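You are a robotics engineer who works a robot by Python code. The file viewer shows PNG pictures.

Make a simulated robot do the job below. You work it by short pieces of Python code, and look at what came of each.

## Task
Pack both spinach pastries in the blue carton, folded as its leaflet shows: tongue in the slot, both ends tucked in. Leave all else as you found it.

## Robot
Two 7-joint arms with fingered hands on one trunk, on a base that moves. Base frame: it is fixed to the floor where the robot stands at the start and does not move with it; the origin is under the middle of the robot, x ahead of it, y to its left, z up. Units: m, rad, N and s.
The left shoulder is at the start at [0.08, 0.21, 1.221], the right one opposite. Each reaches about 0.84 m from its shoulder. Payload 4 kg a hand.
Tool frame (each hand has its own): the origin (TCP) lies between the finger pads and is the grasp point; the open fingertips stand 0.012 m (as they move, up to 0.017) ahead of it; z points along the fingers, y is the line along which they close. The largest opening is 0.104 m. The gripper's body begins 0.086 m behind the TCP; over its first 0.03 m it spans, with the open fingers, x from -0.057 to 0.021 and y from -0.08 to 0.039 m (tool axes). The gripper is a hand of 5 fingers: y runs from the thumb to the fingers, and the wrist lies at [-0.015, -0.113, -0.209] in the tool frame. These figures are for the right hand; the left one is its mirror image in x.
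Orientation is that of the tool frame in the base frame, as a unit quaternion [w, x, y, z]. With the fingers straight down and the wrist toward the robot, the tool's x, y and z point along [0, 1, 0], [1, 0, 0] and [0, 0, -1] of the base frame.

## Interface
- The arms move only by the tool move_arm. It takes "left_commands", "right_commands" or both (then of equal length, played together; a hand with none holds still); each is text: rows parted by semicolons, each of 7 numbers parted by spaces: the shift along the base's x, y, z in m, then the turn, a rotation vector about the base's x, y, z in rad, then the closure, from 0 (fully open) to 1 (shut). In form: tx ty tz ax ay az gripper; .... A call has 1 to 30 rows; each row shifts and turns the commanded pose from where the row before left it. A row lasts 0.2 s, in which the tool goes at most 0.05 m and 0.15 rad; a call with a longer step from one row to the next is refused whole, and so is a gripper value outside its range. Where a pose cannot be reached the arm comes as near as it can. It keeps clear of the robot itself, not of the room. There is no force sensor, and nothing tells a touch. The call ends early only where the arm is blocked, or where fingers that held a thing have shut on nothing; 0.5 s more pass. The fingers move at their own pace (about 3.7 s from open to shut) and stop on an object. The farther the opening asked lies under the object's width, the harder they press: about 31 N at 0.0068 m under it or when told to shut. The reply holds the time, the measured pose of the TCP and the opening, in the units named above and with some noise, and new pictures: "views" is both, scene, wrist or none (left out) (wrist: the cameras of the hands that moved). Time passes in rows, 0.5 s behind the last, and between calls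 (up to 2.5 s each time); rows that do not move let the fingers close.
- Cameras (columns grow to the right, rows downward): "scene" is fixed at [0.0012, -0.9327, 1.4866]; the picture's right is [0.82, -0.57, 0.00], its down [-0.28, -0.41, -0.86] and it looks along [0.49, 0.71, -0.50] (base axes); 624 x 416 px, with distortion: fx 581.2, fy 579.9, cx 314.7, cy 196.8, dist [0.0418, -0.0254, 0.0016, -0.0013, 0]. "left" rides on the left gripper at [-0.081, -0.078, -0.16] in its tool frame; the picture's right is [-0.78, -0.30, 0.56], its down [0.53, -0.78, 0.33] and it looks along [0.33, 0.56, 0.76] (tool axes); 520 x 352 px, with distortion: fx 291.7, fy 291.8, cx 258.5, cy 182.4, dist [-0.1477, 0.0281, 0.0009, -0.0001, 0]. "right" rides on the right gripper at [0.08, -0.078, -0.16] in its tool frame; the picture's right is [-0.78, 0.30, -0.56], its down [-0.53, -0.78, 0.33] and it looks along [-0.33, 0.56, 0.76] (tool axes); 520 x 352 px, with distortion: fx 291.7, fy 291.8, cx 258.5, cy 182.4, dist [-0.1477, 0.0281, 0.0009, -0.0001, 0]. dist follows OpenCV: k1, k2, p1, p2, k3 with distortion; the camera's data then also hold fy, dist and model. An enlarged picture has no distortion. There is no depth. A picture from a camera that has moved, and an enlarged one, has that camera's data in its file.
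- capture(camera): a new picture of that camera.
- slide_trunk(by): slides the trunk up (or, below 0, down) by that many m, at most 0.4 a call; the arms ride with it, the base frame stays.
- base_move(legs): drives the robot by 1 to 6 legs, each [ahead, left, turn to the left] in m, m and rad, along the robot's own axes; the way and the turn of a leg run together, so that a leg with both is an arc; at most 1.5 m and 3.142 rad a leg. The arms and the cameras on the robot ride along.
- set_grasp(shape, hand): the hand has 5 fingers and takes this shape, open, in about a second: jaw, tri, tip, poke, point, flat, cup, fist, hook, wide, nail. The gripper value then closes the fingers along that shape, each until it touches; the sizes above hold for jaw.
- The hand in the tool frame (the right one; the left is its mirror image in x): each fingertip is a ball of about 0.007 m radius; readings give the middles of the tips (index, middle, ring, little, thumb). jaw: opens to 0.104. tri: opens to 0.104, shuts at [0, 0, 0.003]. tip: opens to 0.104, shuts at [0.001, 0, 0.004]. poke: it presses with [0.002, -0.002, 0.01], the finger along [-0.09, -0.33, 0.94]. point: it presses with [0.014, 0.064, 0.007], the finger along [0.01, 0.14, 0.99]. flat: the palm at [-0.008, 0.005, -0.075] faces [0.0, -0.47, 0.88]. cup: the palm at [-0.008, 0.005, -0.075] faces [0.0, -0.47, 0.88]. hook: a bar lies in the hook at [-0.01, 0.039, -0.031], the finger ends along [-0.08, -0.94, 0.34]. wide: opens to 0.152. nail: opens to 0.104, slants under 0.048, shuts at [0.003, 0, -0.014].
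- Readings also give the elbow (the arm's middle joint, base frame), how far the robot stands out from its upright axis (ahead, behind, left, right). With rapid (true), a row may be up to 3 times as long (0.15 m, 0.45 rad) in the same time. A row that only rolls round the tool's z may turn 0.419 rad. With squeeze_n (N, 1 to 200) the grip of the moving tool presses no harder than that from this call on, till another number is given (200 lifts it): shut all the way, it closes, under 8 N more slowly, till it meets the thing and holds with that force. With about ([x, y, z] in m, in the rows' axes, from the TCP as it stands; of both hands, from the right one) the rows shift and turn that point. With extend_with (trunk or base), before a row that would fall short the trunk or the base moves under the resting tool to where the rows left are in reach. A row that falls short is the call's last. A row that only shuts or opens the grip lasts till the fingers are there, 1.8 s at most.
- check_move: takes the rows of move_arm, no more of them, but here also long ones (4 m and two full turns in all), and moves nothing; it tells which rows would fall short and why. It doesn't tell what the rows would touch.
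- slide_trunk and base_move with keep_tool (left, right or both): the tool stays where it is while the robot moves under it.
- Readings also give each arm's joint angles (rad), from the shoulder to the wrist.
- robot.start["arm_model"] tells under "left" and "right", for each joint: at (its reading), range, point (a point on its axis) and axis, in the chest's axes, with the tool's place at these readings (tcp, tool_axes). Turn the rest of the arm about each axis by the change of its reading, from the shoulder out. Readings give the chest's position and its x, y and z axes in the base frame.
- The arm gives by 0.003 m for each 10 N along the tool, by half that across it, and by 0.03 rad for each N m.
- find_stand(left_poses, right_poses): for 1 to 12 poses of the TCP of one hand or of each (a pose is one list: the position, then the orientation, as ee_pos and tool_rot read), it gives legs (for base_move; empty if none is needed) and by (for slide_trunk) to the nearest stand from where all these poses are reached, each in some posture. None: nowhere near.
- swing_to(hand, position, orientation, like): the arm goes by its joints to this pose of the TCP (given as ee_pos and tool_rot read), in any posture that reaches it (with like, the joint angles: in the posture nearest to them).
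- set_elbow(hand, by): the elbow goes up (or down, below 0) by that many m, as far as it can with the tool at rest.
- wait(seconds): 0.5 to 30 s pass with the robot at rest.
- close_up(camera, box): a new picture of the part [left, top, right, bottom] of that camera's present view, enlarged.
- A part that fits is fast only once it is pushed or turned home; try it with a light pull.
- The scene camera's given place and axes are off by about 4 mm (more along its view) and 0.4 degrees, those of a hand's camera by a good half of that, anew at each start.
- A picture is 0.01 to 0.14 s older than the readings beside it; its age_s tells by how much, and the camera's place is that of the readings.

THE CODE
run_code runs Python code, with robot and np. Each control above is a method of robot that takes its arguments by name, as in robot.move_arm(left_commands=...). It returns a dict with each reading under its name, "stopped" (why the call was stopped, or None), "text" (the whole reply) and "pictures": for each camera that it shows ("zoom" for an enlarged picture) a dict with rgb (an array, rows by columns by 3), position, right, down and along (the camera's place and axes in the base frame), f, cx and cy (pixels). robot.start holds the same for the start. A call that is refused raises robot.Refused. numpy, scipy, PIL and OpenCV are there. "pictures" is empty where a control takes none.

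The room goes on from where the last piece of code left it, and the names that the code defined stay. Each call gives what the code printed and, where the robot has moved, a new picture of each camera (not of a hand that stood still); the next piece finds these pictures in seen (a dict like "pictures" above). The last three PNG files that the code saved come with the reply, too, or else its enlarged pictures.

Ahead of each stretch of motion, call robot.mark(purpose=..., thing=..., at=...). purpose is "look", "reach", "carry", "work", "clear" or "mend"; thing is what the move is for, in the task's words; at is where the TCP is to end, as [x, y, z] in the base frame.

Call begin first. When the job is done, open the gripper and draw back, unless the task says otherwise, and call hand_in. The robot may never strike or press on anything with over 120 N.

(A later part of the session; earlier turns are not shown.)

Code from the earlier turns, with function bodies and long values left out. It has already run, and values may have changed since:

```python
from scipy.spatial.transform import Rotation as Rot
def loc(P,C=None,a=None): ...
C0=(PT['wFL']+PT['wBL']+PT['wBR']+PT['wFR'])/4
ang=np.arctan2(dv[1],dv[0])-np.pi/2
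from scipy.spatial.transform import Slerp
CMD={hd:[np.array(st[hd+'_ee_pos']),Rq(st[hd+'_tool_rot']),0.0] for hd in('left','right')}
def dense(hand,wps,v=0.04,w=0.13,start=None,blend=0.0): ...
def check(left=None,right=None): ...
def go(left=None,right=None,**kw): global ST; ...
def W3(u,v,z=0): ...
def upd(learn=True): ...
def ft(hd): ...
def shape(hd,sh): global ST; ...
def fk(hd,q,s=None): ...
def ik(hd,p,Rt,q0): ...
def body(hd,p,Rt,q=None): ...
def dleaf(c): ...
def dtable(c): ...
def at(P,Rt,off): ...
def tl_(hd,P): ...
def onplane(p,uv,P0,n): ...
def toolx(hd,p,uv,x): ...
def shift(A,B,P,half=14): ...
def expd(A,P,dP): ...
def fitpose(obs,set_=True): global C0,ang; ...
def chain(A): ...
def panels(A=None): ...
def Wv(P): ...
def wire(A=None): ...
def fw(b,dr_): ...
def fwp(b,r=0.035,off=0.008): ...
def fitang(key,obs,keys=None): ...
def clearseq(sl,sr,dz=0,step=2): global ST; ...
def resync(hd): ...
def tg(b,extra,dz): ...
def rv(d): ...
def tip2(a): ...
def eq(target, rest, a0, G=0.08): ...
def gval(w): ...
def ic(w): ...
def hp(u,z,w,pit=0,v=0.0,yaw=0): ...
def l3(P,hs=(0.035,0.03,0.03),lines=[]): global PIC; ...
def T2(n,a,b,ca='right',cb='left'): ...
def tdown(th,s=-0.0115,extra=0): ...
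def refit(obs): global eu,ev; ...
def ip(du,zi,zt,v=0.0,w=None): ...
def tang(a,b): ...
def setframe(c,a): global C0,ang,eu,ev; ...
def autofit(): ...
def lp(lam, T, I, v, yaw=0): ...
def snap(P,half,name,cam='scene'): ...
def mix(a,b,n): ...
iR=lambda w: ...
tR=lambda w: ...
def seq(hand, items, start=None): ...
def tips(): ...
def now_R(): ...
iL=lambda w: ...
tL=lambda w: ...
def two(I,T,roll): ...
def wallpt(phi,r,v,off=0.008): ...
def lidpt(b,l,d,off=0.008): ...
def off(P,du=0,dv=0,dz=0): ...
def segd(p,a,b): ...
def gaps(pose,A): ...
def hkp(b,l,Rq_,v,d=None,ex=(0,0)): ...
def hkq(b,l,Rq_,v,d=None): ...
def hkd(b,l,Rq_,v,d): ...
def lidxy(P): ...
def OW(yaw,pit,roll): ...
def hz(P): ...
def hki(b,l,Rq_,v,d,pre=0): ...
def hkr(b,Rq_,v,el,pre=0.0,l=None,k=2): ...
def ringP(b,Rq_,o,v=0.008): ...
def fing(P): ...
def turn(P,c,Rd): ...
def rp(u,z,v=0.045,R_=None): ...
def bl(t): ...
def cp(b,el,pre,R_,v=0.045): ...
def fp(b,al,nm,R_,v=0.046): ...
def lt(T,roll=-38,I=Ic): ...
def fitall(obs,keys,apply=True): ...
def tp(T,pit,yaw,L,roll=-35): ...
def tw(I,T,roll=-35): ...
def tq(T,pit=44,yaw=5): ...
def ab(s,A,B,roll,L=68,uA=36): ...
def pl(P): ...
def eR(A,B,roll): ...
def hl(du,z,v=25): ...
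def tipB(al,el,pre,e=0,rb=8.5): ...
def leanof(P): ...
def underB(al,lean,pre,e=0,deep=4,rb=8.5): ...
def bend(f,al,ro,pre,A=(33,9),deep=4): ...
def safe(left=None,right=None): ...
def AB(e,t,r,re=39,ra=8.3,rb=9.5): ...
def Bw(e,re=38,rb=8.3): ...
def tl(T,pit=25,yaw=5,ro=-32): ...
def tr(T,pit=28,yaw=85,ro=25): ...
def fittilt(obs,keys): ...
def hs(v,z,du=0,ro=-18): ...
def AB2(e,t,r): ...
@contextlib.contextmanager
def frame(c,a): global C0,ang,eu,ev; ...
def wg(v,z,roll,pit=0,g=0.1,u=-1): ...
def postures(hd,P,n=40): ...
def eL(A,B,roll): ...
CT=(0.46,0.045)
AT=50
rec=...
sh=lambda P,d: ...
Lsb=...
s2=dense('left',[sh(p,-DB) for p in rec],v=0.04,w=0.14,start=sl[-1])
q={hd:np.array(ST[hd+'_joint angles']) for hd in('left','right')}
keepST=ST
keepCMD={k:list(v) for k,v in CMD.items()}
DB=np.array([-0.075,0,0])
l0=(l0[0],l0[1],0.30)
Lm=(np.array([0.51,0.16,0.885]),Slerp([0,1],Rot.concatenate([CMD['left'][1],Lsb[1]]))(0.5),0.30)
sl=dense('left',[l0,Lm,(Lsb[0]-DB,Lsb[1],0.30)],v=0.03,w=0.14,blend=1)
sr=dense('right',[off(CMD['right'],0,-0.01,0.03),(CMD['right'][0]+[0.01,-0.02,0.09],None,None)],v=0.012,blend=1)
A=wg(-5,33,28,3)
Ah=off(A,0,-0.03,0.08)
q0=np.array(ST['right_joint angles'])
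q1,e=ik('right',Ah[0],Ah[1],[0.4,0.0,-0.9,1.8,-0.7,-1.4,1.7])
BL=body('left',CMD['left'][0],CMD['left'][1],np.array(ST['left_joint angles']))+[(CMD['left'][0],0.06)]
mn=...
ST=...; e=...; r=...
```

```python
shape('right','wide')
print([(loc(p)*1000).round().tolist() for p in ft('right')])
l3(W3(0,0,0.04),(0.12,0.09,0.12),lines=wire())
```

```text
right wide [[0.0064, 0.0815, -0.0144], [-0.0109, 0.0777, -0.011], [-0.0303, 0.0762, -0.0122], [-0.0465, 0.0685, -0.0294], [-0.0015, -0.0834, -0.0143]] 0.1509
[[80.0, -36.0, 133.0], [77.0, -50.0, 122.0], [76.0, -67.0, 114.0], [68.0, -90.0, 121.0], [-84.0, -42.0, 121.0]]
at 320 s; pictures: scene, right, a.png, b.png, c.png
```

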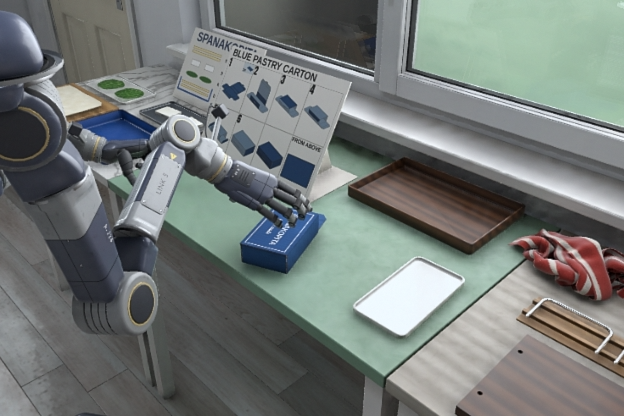

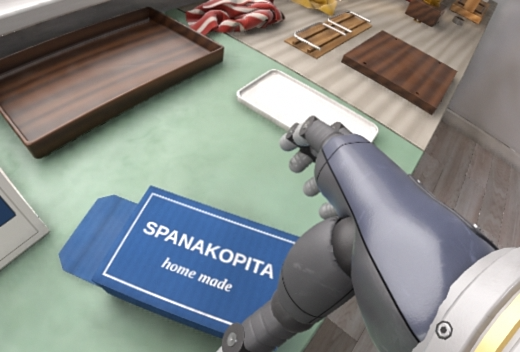

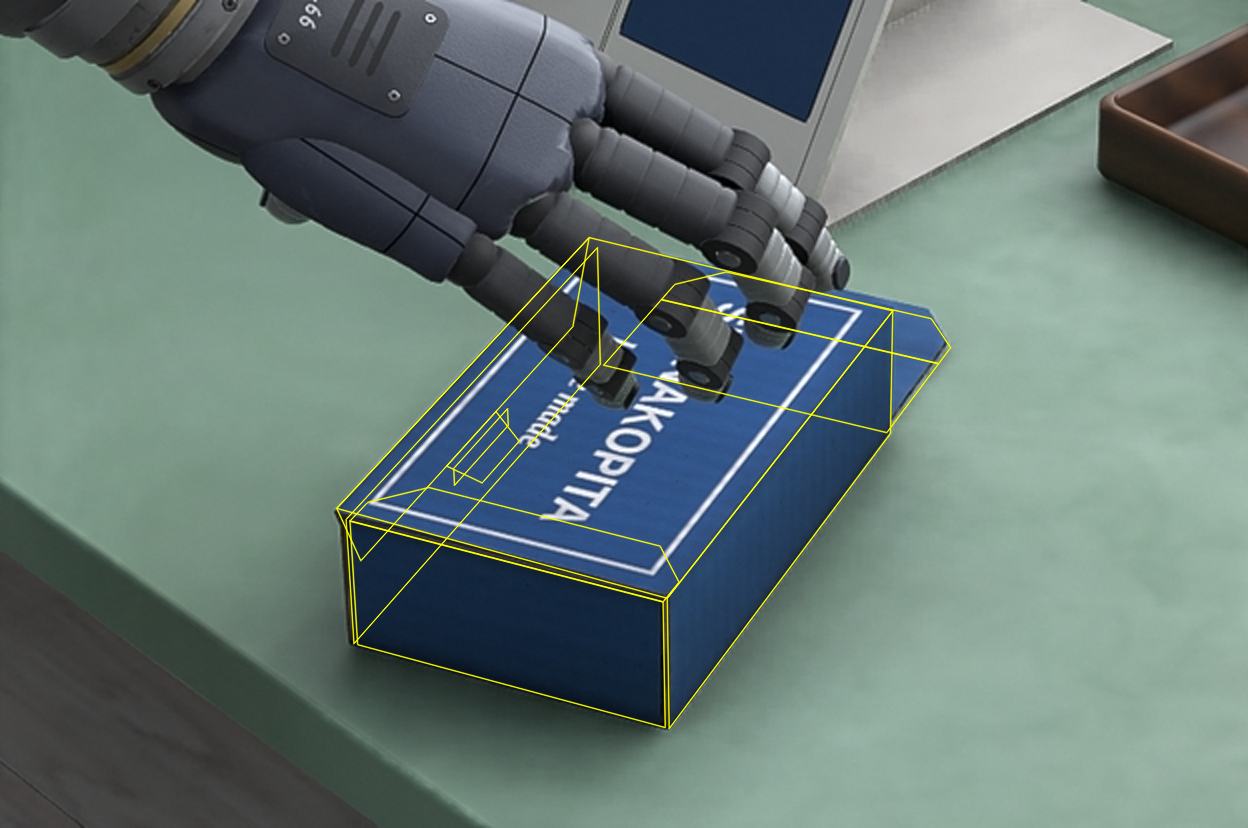

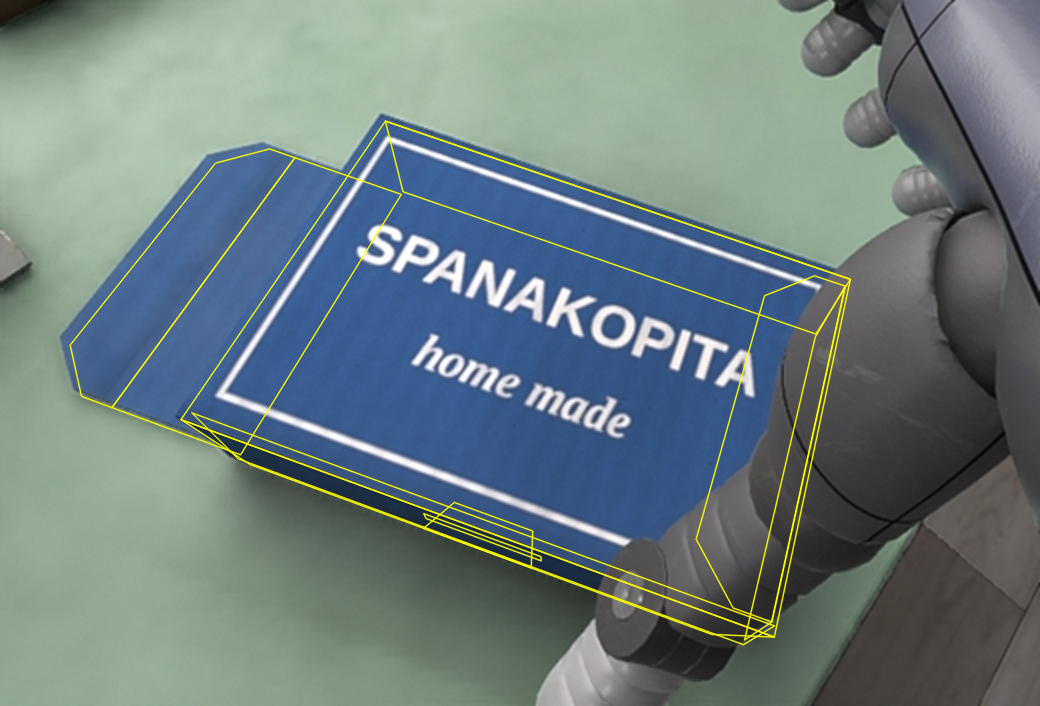

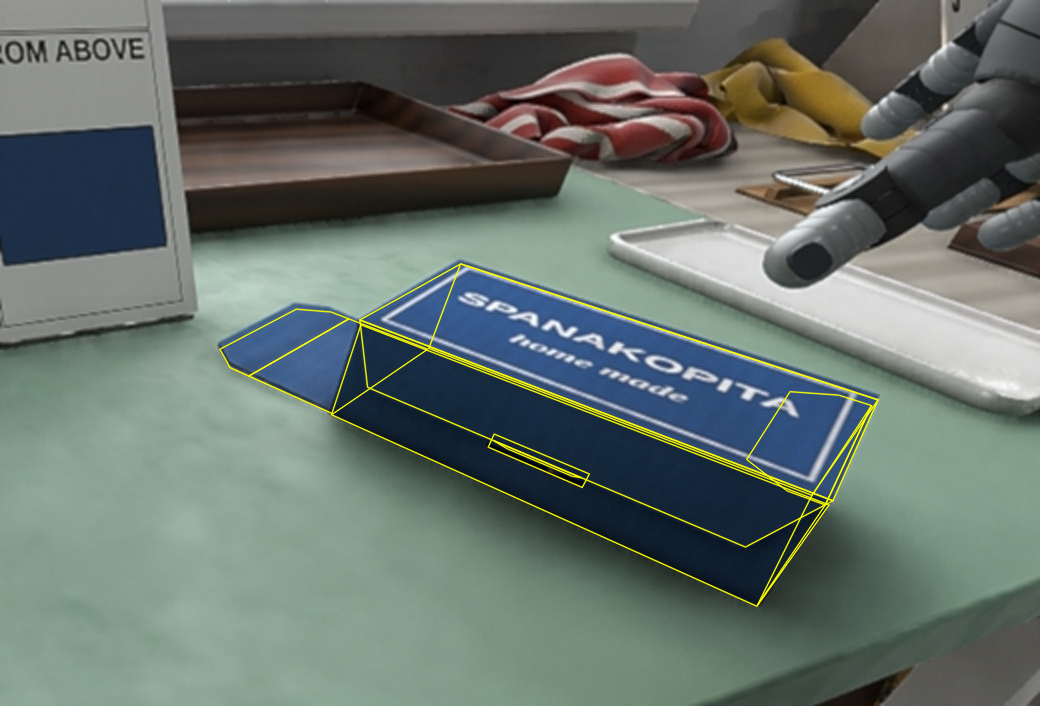

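```python
GV,GZ,GR,GP=12,32,26,3
A=wg(GV,GZ,GR,GP,0.17,u=-0.5)
a1=off(A,0,-0.015,0.03); a1=(a1[0],a1[1],0.1)
sr=seq('right',[([a1],0.02,0.1,0),([A],0.012,0.1,0)])
wps=[]
for c,a in(((0.49,-0.07),-52),((0.47,-0.04),-20),((0.462,0.0),15),(CT,AT)):
    with frame(c,a): wps.append(wg(GV,GZ,GR,GP,0.17,u=-0.5))
check(None,sr+dense('right',wps,v=0.03,w=0.14,start=sr[-1]))
safe(None,sr)
robot.mark(purpose='reach',thing='blue carton',at=[float(x) for x in A[0]])
go(right=sr+[(A[0],A[1],0.5)],squeeze_n=9)
print([(loc(p)*1000).round().tolist() for p in ft('right')])
l3(W3(0,0,0.04),(0.1,0.09,0.1),lines=wire())
```

```text
21 rows: every row is in reach
right fingertips at the last pose, as now bent (base frame): [[0.503, 0.114, 0.834], [0.511, 0.103, 0.824], [0.524, 0.09, 0.816], [0.536, 0.071, 0.824], [0.402, -0.016, 0.823]]
right pos [ 0.5251 -0.0684  0.8121] err mm [ 0.6 -0.8 -2.4] rot [ 0.004 -0.004  0.002] w 0.1179 q [ 0.08  0.33 -0.86  1.48 -0.53 -1.44  1.93]
[[61.0, 18.0, 36.0], [64.0, 3.0, 27.0], [61.0, -12.0, 20.0], [64.0, -37.0, 35.0], [-61.0, 11.0, 28.0]]
at 323 s; pictures: scene, right, a.png, b.png, c.png
```

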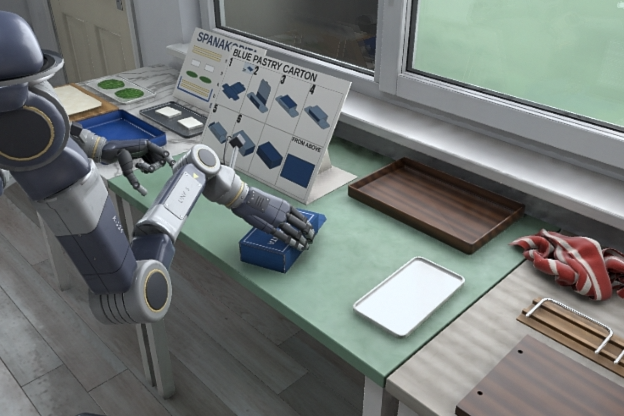

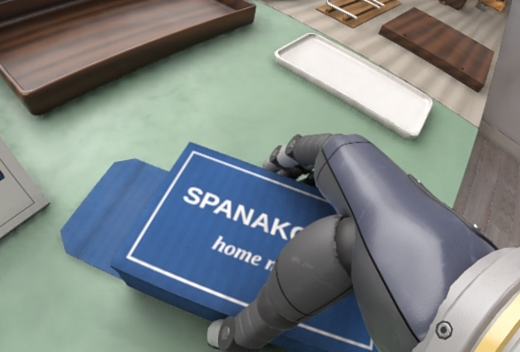

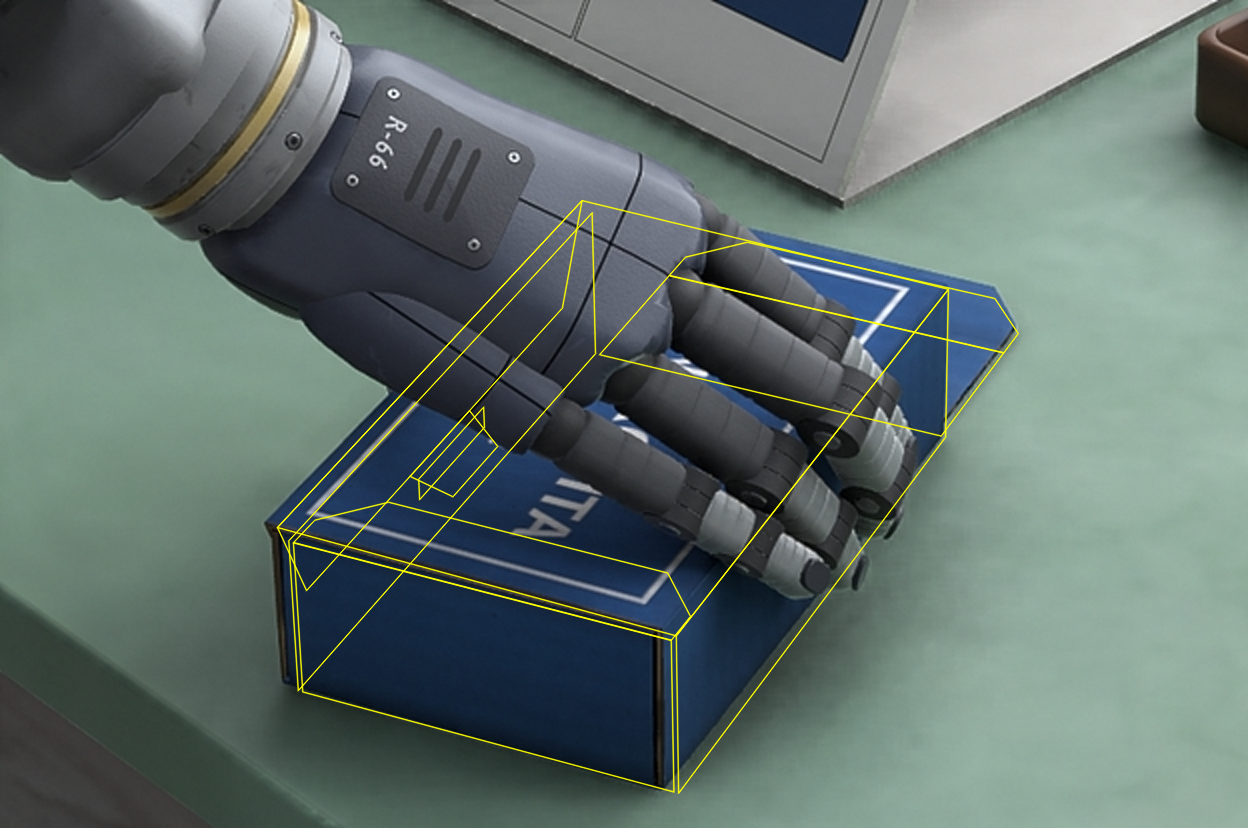

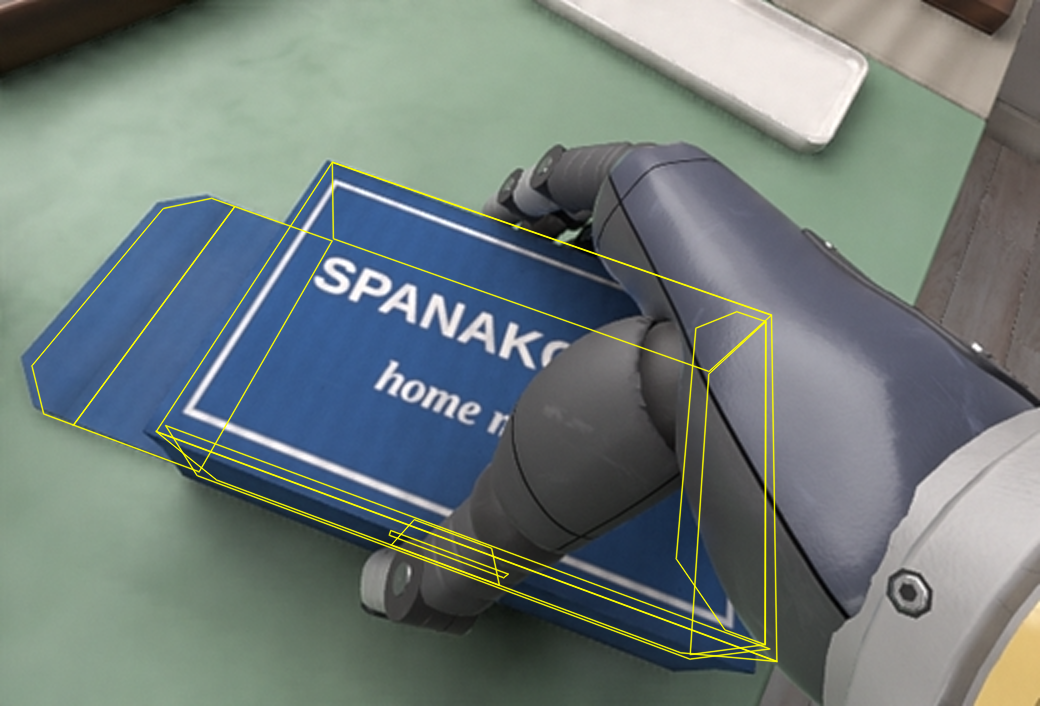

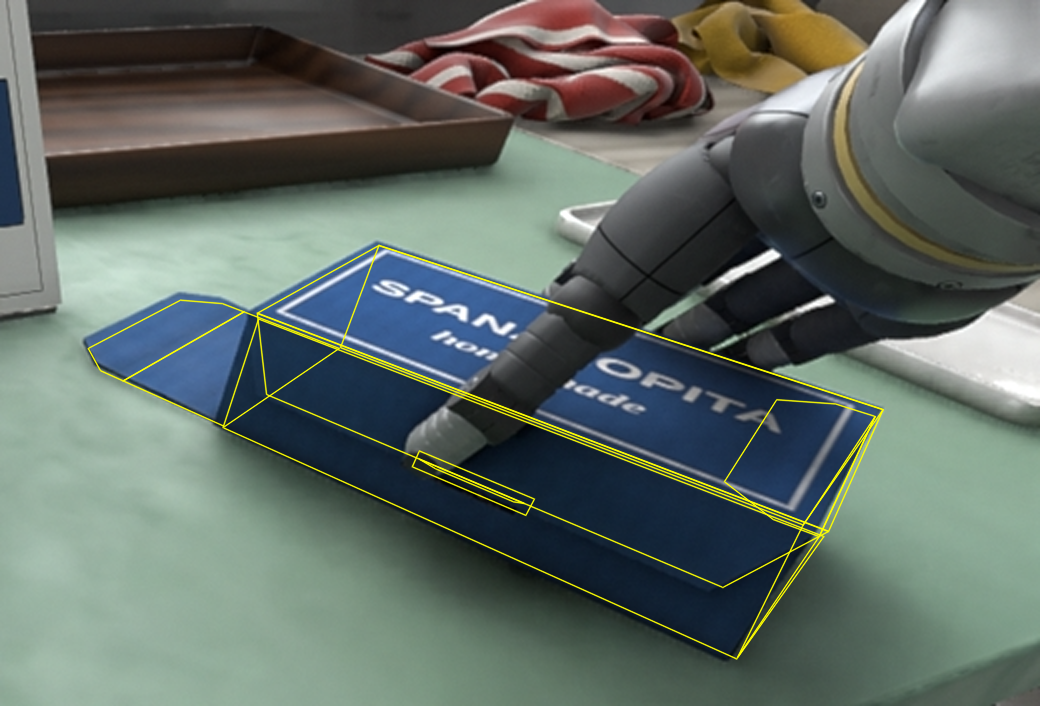

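```python
go(right=[(A[0],A[1],1.0)],squeeze_n=9)
print([(loc(p)*1000).round().tolist() for p in ft('right')]); print(ST['text'][:300])
l3(W3(0,0,0.04),(0.07,0.09,0.08))
```

```text
right pos [ 0.5243 -0.0677  0.8145] err mm [-0.2 -0.   0. ] rot [ 0.002 -0.005  0.003] w 0.11 q [ 0.08  0.33 -0.86  1.48 -0.53 -1.44  1.93]
[[59.0, 18.0, 37.0], [60.0, 4.0, 28.0], [58.0, -13.0, 23.0], [63.0, -37.0, 37.0], [-60.0, 14.0, 29.0]]
clock: 324.0
left_ee_pos: [0.3726, 0.2166, 0.8527]
left_tool_rot: [0.379, 0.646, 0.647, -0.14]
left_grip_width: 0.0691
left_shape: tip
left_fingertips: [[0.0003, 0.0431, 0.0042], [0.0088, -0.0041, -0.0471], [0.0247, -0.0073, -0.0561], [0.036, -0.0078, -0.0615], [0.0001, -0.0447, 0.0029]]
left_joint
at 324 s; pictures: scene, right, a.png, b.png, c.png
```

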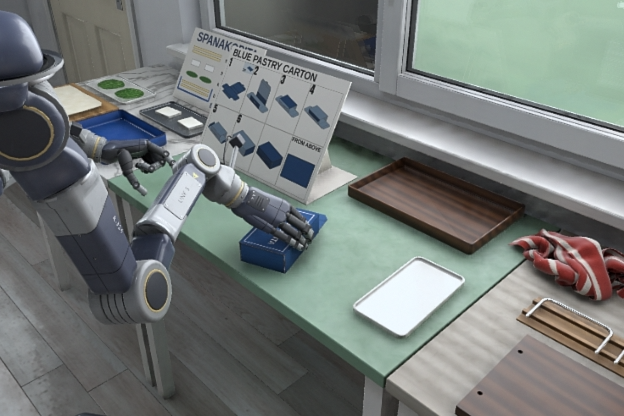

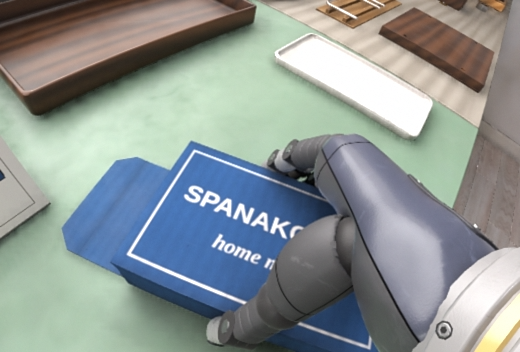

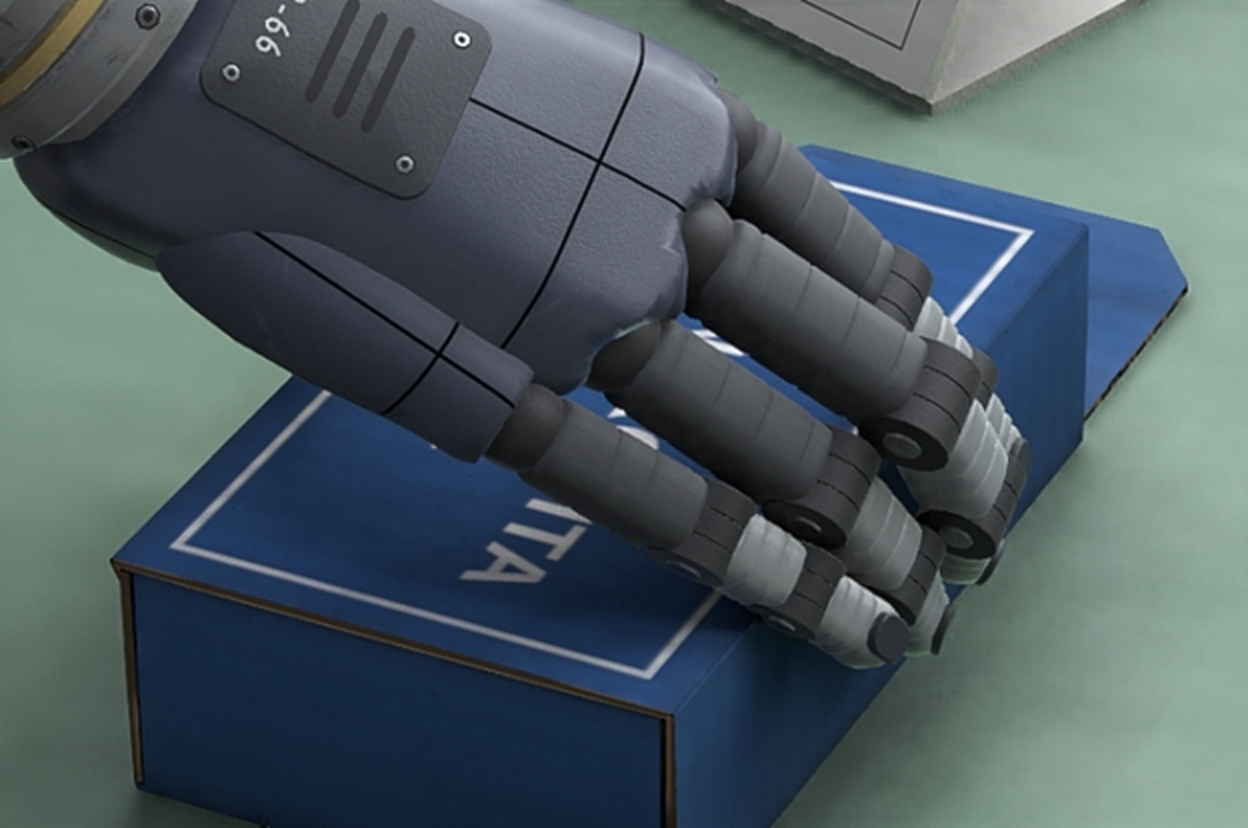

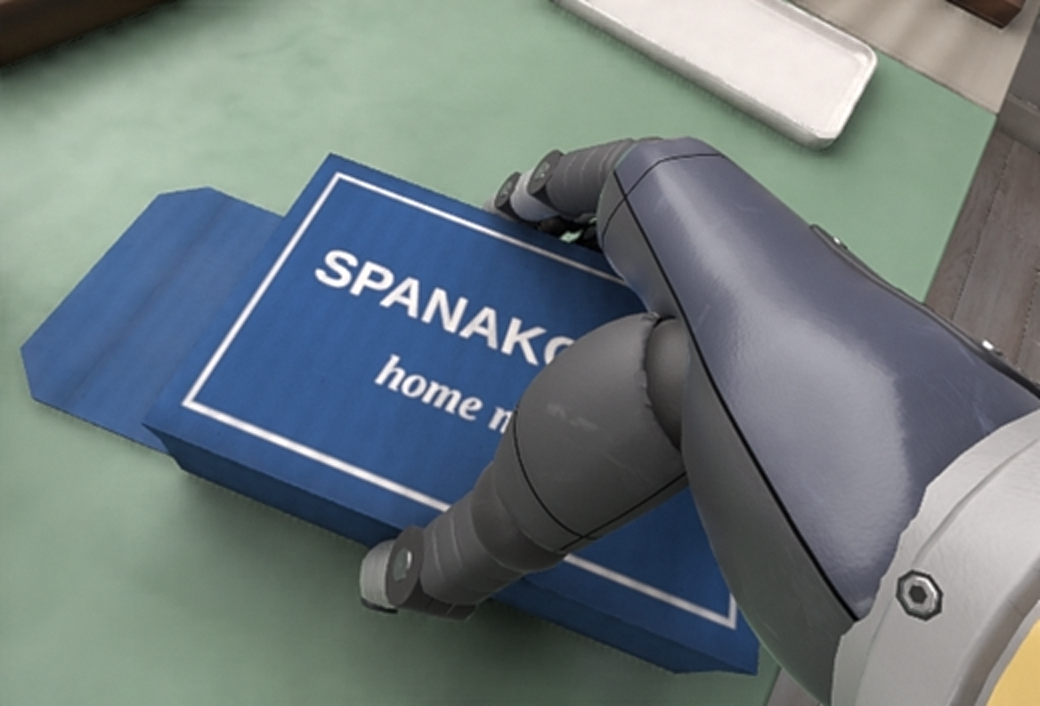

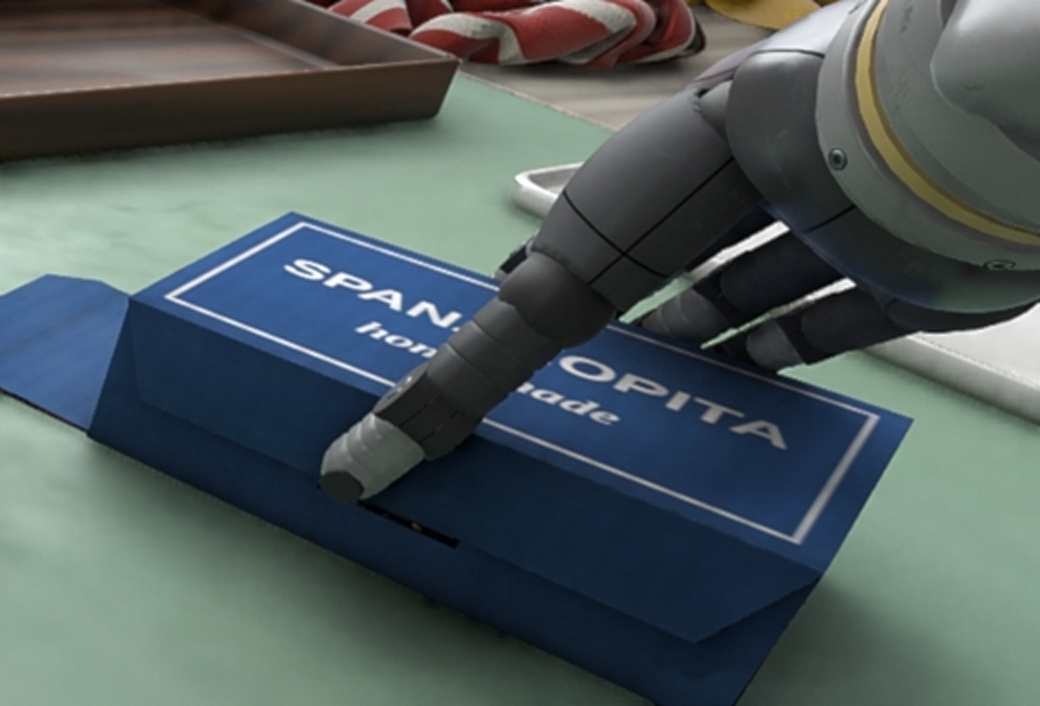

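```python
fitall([('right',(330,154),'back',1),('right',(141,424),'lid',1),('right',(757,673),'lid',2),('left',(293,212),'back',1),('left',(913,420),'back',2),('left',(131,296),'lid',1),('left',(823,574),'lid',2),('left',(88,436),'front',0)],['back'])
def carry(P,c,a,dz=0):
    Rd=Rot.from_euler('z',np.radians(a)-ang); return (np.r_[c[:2],C0[2]+dz]+Rd.apply(P[0]-C0),Rd*P[1],P[2])
path=(((0.495,-0.074),-55,0.001),((0.475,-0.055),-35,0.002),((0.465,-0.015),5,0.002),((0.461,0.035),42,0.001),(CT,AT,0))
for c,a,_ in path:
    with frame(c,a): print(a,'tuck to leaflet %.3f'%min(dleaf(p) for p in Wv(panels()['tuckL'])))
sr=dense('right',[carry(CMD['right'],*k) for k in path],v=0.015,w=0.11,blend=1); safe(None,sr); print(len(sr))
robot.mark(purpose='carry',thing='blue carton',at=[float(x) for x in sr[-1][0]])
go(right=sr); setframe(np.array(CT),np.radians(AT))
print([(loc(p)*1000).round().tolist() for p in ft('right')])
l3(W3(0,0.05,0.02),(0.1,0.08,0.08))
```

```text
[[0.8, 0.9], [1.2, -0.8], [0.9, -0.2], [-1.0, 1.4], [-1.2, 1.1], [-0.5, 0.3], [-0.6, -0.5], [0.2, 0.1]]
{'back': 89.7}
moved (u,v) mm [-1.2  2.1] turn -1.73
[ 0.5158 -0.0723  0.7825] -59.38
-55 tuck to leaflet 0.053
-35 tuck to leaflet 0.057
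5 tuck to leaflet 0.129
42 tuck to leaflet 0.208
50 tuck to leaflet 0.225
19
right pos [0.4526 0.0514 0.8143] err mm [-0.1 -0.3 -0.2] rot [0.003 0.005 0.003] w 0.0957 q [ 0.3   0.51 -0.86  1.29  1.06 -1.15 -0.37]
moved (u,v) mm [-129.4   11.8] turn 109.38
[0.46   0.045  0.7825] 50.0
[[61.0, 18.0, 36.0], [57.0, 3.0, 27.0], [59.0, -12.0, 22.0], [64.0, -36.0, 37.0], [-59.0, 7.0, 27.0]]
at 328 s; pictures: scene, right, a.png, b.png, c.png
```

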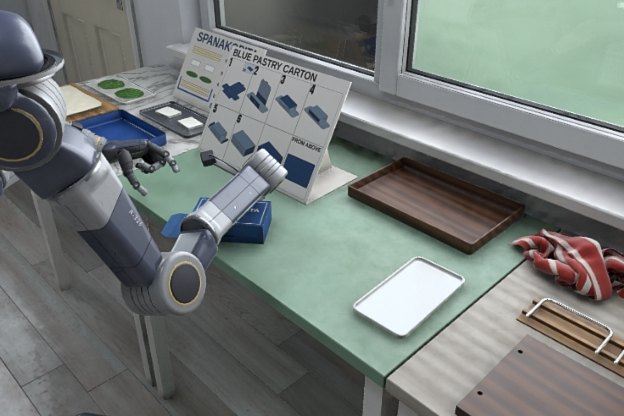

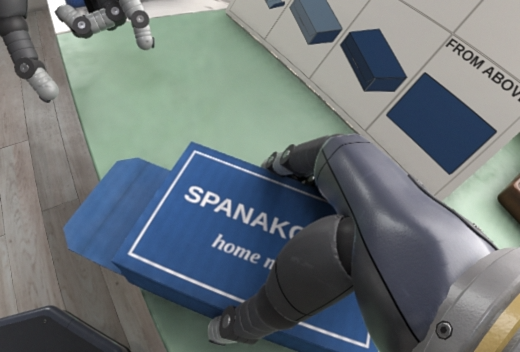

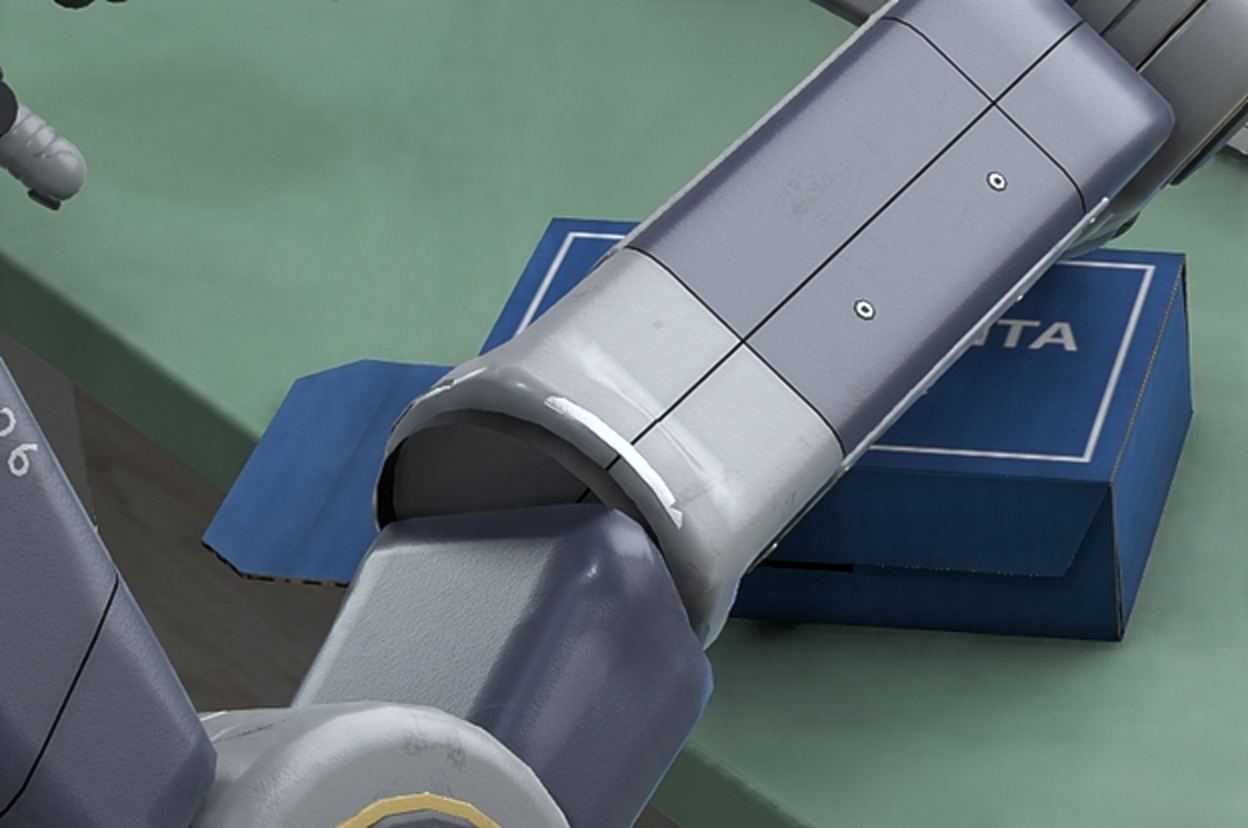

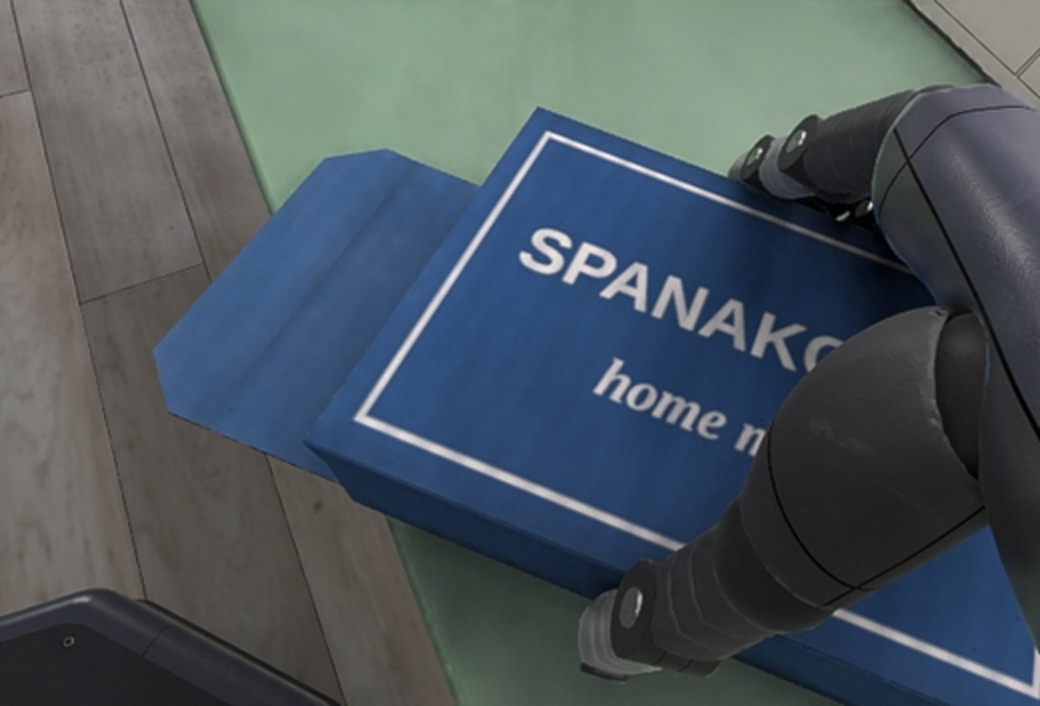

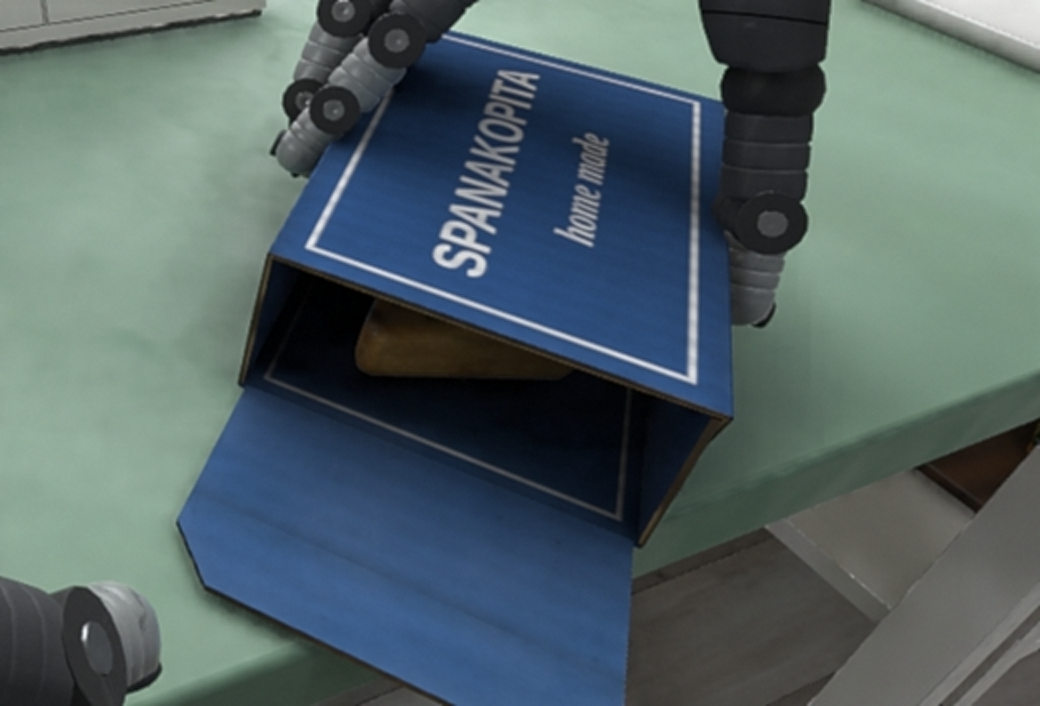

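```python
fitall([('right',(538,107),'back',1),('right',(302,441),'lid',1),('right',(153,351),'tuckL',2),('right',(326,157),'tuckL',3),('right',(386,150),'tuckL',4),('right',(168,411),'tuckL',1),
('left',(271,255),'back',1),('left',(731,418),'lid',1),('left',(641,546),'front',0),('left',(241,385),'back',0),('left',(177,523),'tuckL',4),('left',(205,588),'tuckL',3)],['back','front'])
T2('back top',(538,107),(271,255));T2('lid fl',(302,441),(731,418));T2('tuck3',(326,157),(205,588));T2('tuck4',(386,150),(177,523))
for uv in((190,0),(271,213),(385,517),(455,704)): print((loc(onplane(PIC['right'],uv,np.array([0,0,0.779]),np.array([0,0,1.])))*1000).round())
LE=74;UA=37
for A_,B_ in(((33,11),(80,-13)),((33,9),(68,-13))):
    d=np.subtract(A_,B_); print('thumb u',UA-np.sqrt(LE**2-d@d),'v',79.7+B_[0])
l3(W3(0,0.05,0.02),(0.1,0.08,0.09),lines=wire())
```

```text
[[0.7, 0.3], [0.1, -0.6], [1.3, 0.1], [1.4, 1.1], [1.7, -0.1], [0.4, 0.3], [0.1, 1.7], [0.8, 0.2], [-0.7, 0.8], [-0.1, 1.2], [-0.4, 1.7], [-0.1, 2.1]]
{'back': 89.4, 'front': 90.6}
moved (u,v) mm [-0.8  0.3] turn -0.42
[0.4593 0.0446 0.7825] 49.58
back top [0.05   0.0799 0.0451] [0.0008, 0.0008] tool [0.066  0.0521 0.0206]
lid fl [-0.052   0.0794  0.0448] [0.0005, 0.0005] tool [ 0.0713 -0.0497  0.0175]
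tuck3 [0.0361 0.1461 0.0017] [0.0007, 0.0007] tool [0.1072 0.0384 0.0883]
tuck4 [0.0476 0.1325 0.0009] [0.0011, 0.0011] tool [0.094  0.0493 0.0834]
[ 78. 231.  -3.]
[ 13. 151.  -3.]
[-51.  72.  -3.]
[-80.  36.  -3.]
thumb u -14.874849397371747 v 159.7
thumb u -24.37589103222861 v 147.7
at 328 s; pictures: a.png, b.png, c.png
```

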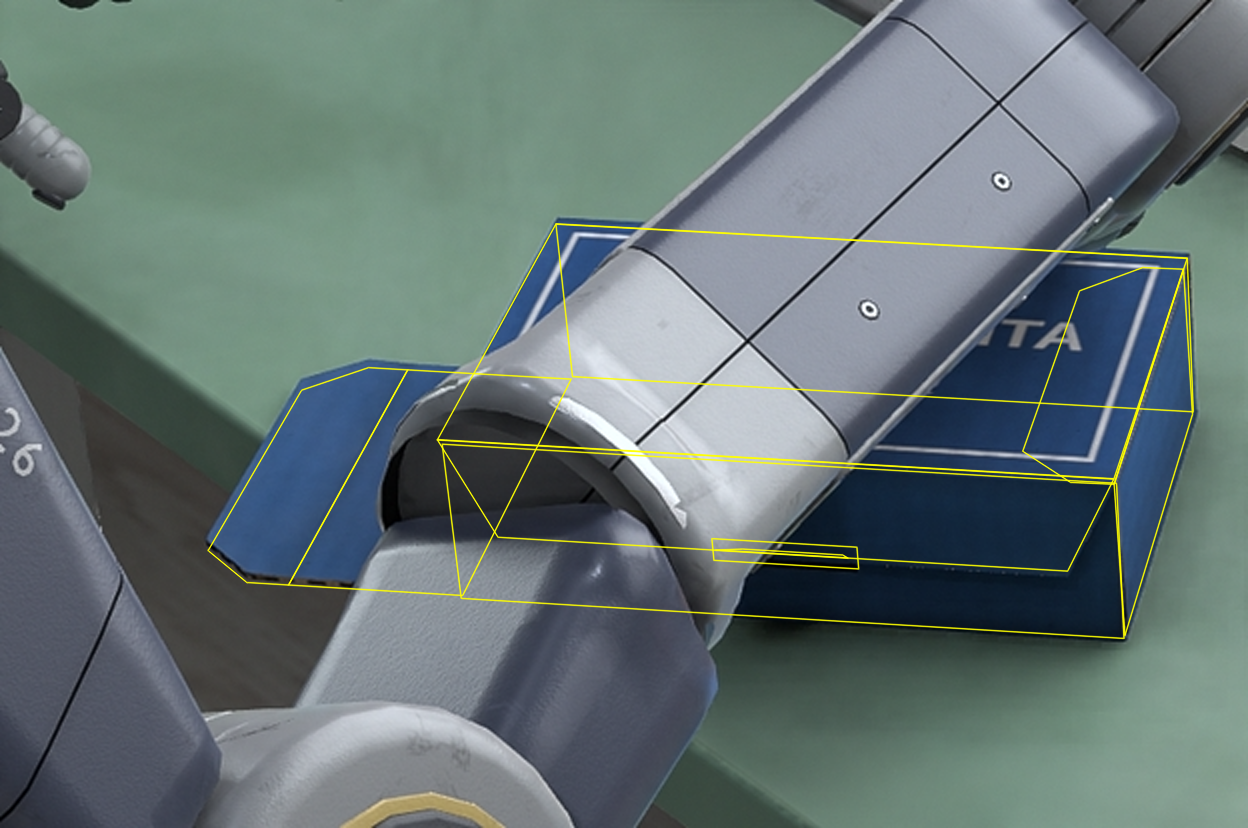

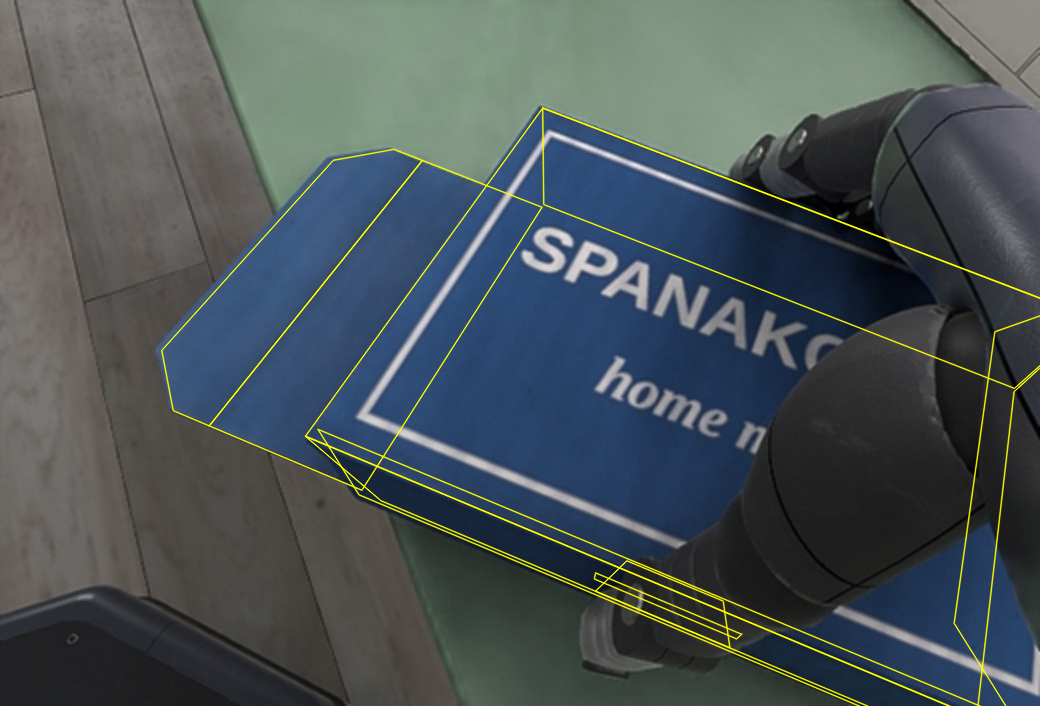

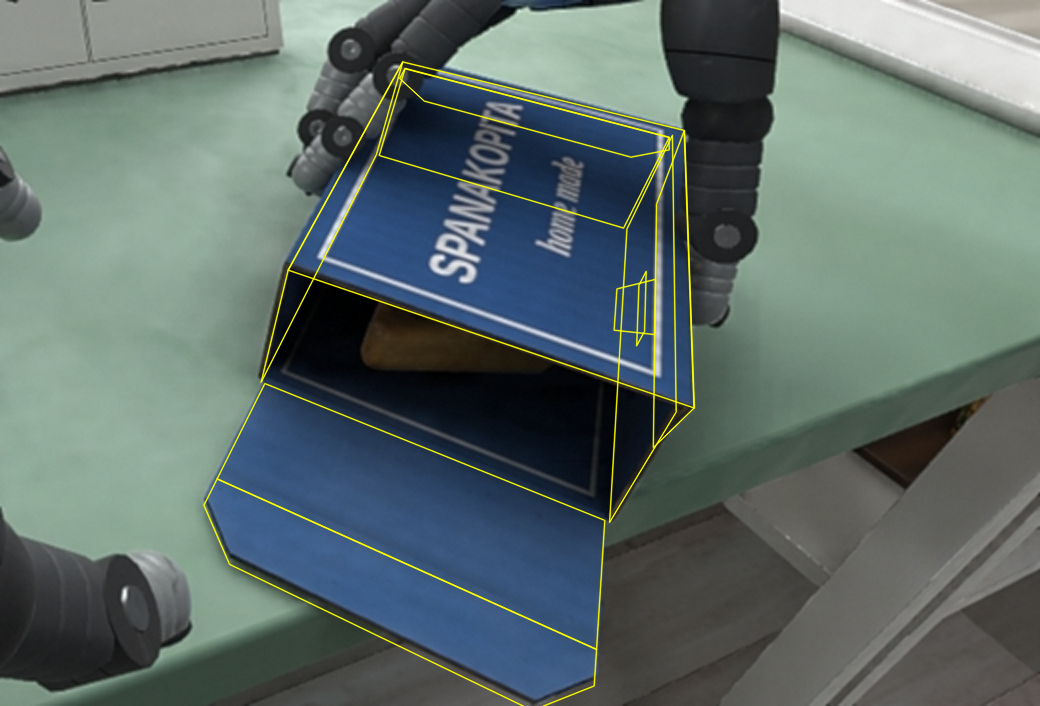

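```python
LE=74;UA=37
sl=seq('left',[([eL((40,28),(90,3),43)],0.022,0.1,0),([eL((33,12),(80,-13),43)],0.008,0.06,0),([eL((33,9.5),(68,-12.5),44)],0.004,0.05,1)])
sr=dense('right',[off(CMD['right'],0,0,-0.0015)],v=0.0005)
safe(sl,sr); clearseq(sl,sr,step=4)
robot.mark(purpose='reach',thing='left end of the blue carton',at=[float(x) for x in sl[-1][0]])
go(right=sr)
go(left=sl,squeeze_n=6); tips()
l3(W3(0,0.12,0.01),(0.07,0.07,0.065))
```

```text
0 | [ 0.5 -0.4  0.2  1.8  1.3 -1.2 -0.7] e0.000 leaf 0.239 tab 0.076 | [ 0.3  0.5 -0.9  1.3  1.1 -1.1 -0.4] e0.000 leaf 0.143 tab 0.074 | btw 0.219 8 8
 4 | [ 0.5 -0.5  0.1  1.7  1.4 -1.  -1. ] e0.000 leaf 0.244 tab 0.033 | [ 0.3  0.5 -0.9  1.3  1.1 -1.1 -0.4] e0.000 leaf 0.142 tab 0.073 | btw 0.184 8 8
 8 | [ 0.5 -0.5 -0.   1.7  1.4 -0.8 -1. ] e0.000 leaf 0.250 tab 0.021 | [ 0.3  0.5 -0.9  1.3  1.1 -1.1 -0.4] e0.000 leaf 0.142 tab 0.073 | btw 0.181 8 8
12 | [ 0.6 -0.6 -0.1  1.8  1.4 -0.7 -1. ] e0.000 leaf 0.261 tab 0.021 | [ 0.3  0.5 -0.9  1.3  1.1 -1.1 -0.4] e0.000 leaf 0.142 tab 0.073 | btw 0.180 8 8
right pos [0.4532 0.0512 0.8151] err mm [ 0.5 -0.4  2.2] rot [0.004 0.001 0.003] w 0.0952 q [ 0.3   0.51 -0.86  1.29  1.06 -1.14 -0.38]
left pos [0.3613 0.1368 0.7845] err mm [-1.3  0.6  0.8] rot [-0.001 -0.003 -0.   ] w 0.0606 q [ 0.35 -0.61 -0.04  1.76  1.51 -0.56 -0.98]
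R [array([58.9, 17.8, 35.9]), array([-58.7,   8.2,  28.8])] L [array([ 36.9, 113.9,  10.8]), array([-25.7, 150.4, -10.5])]
at 332 s; pictures: scene, right, left, a.png, b.png, c.png
```

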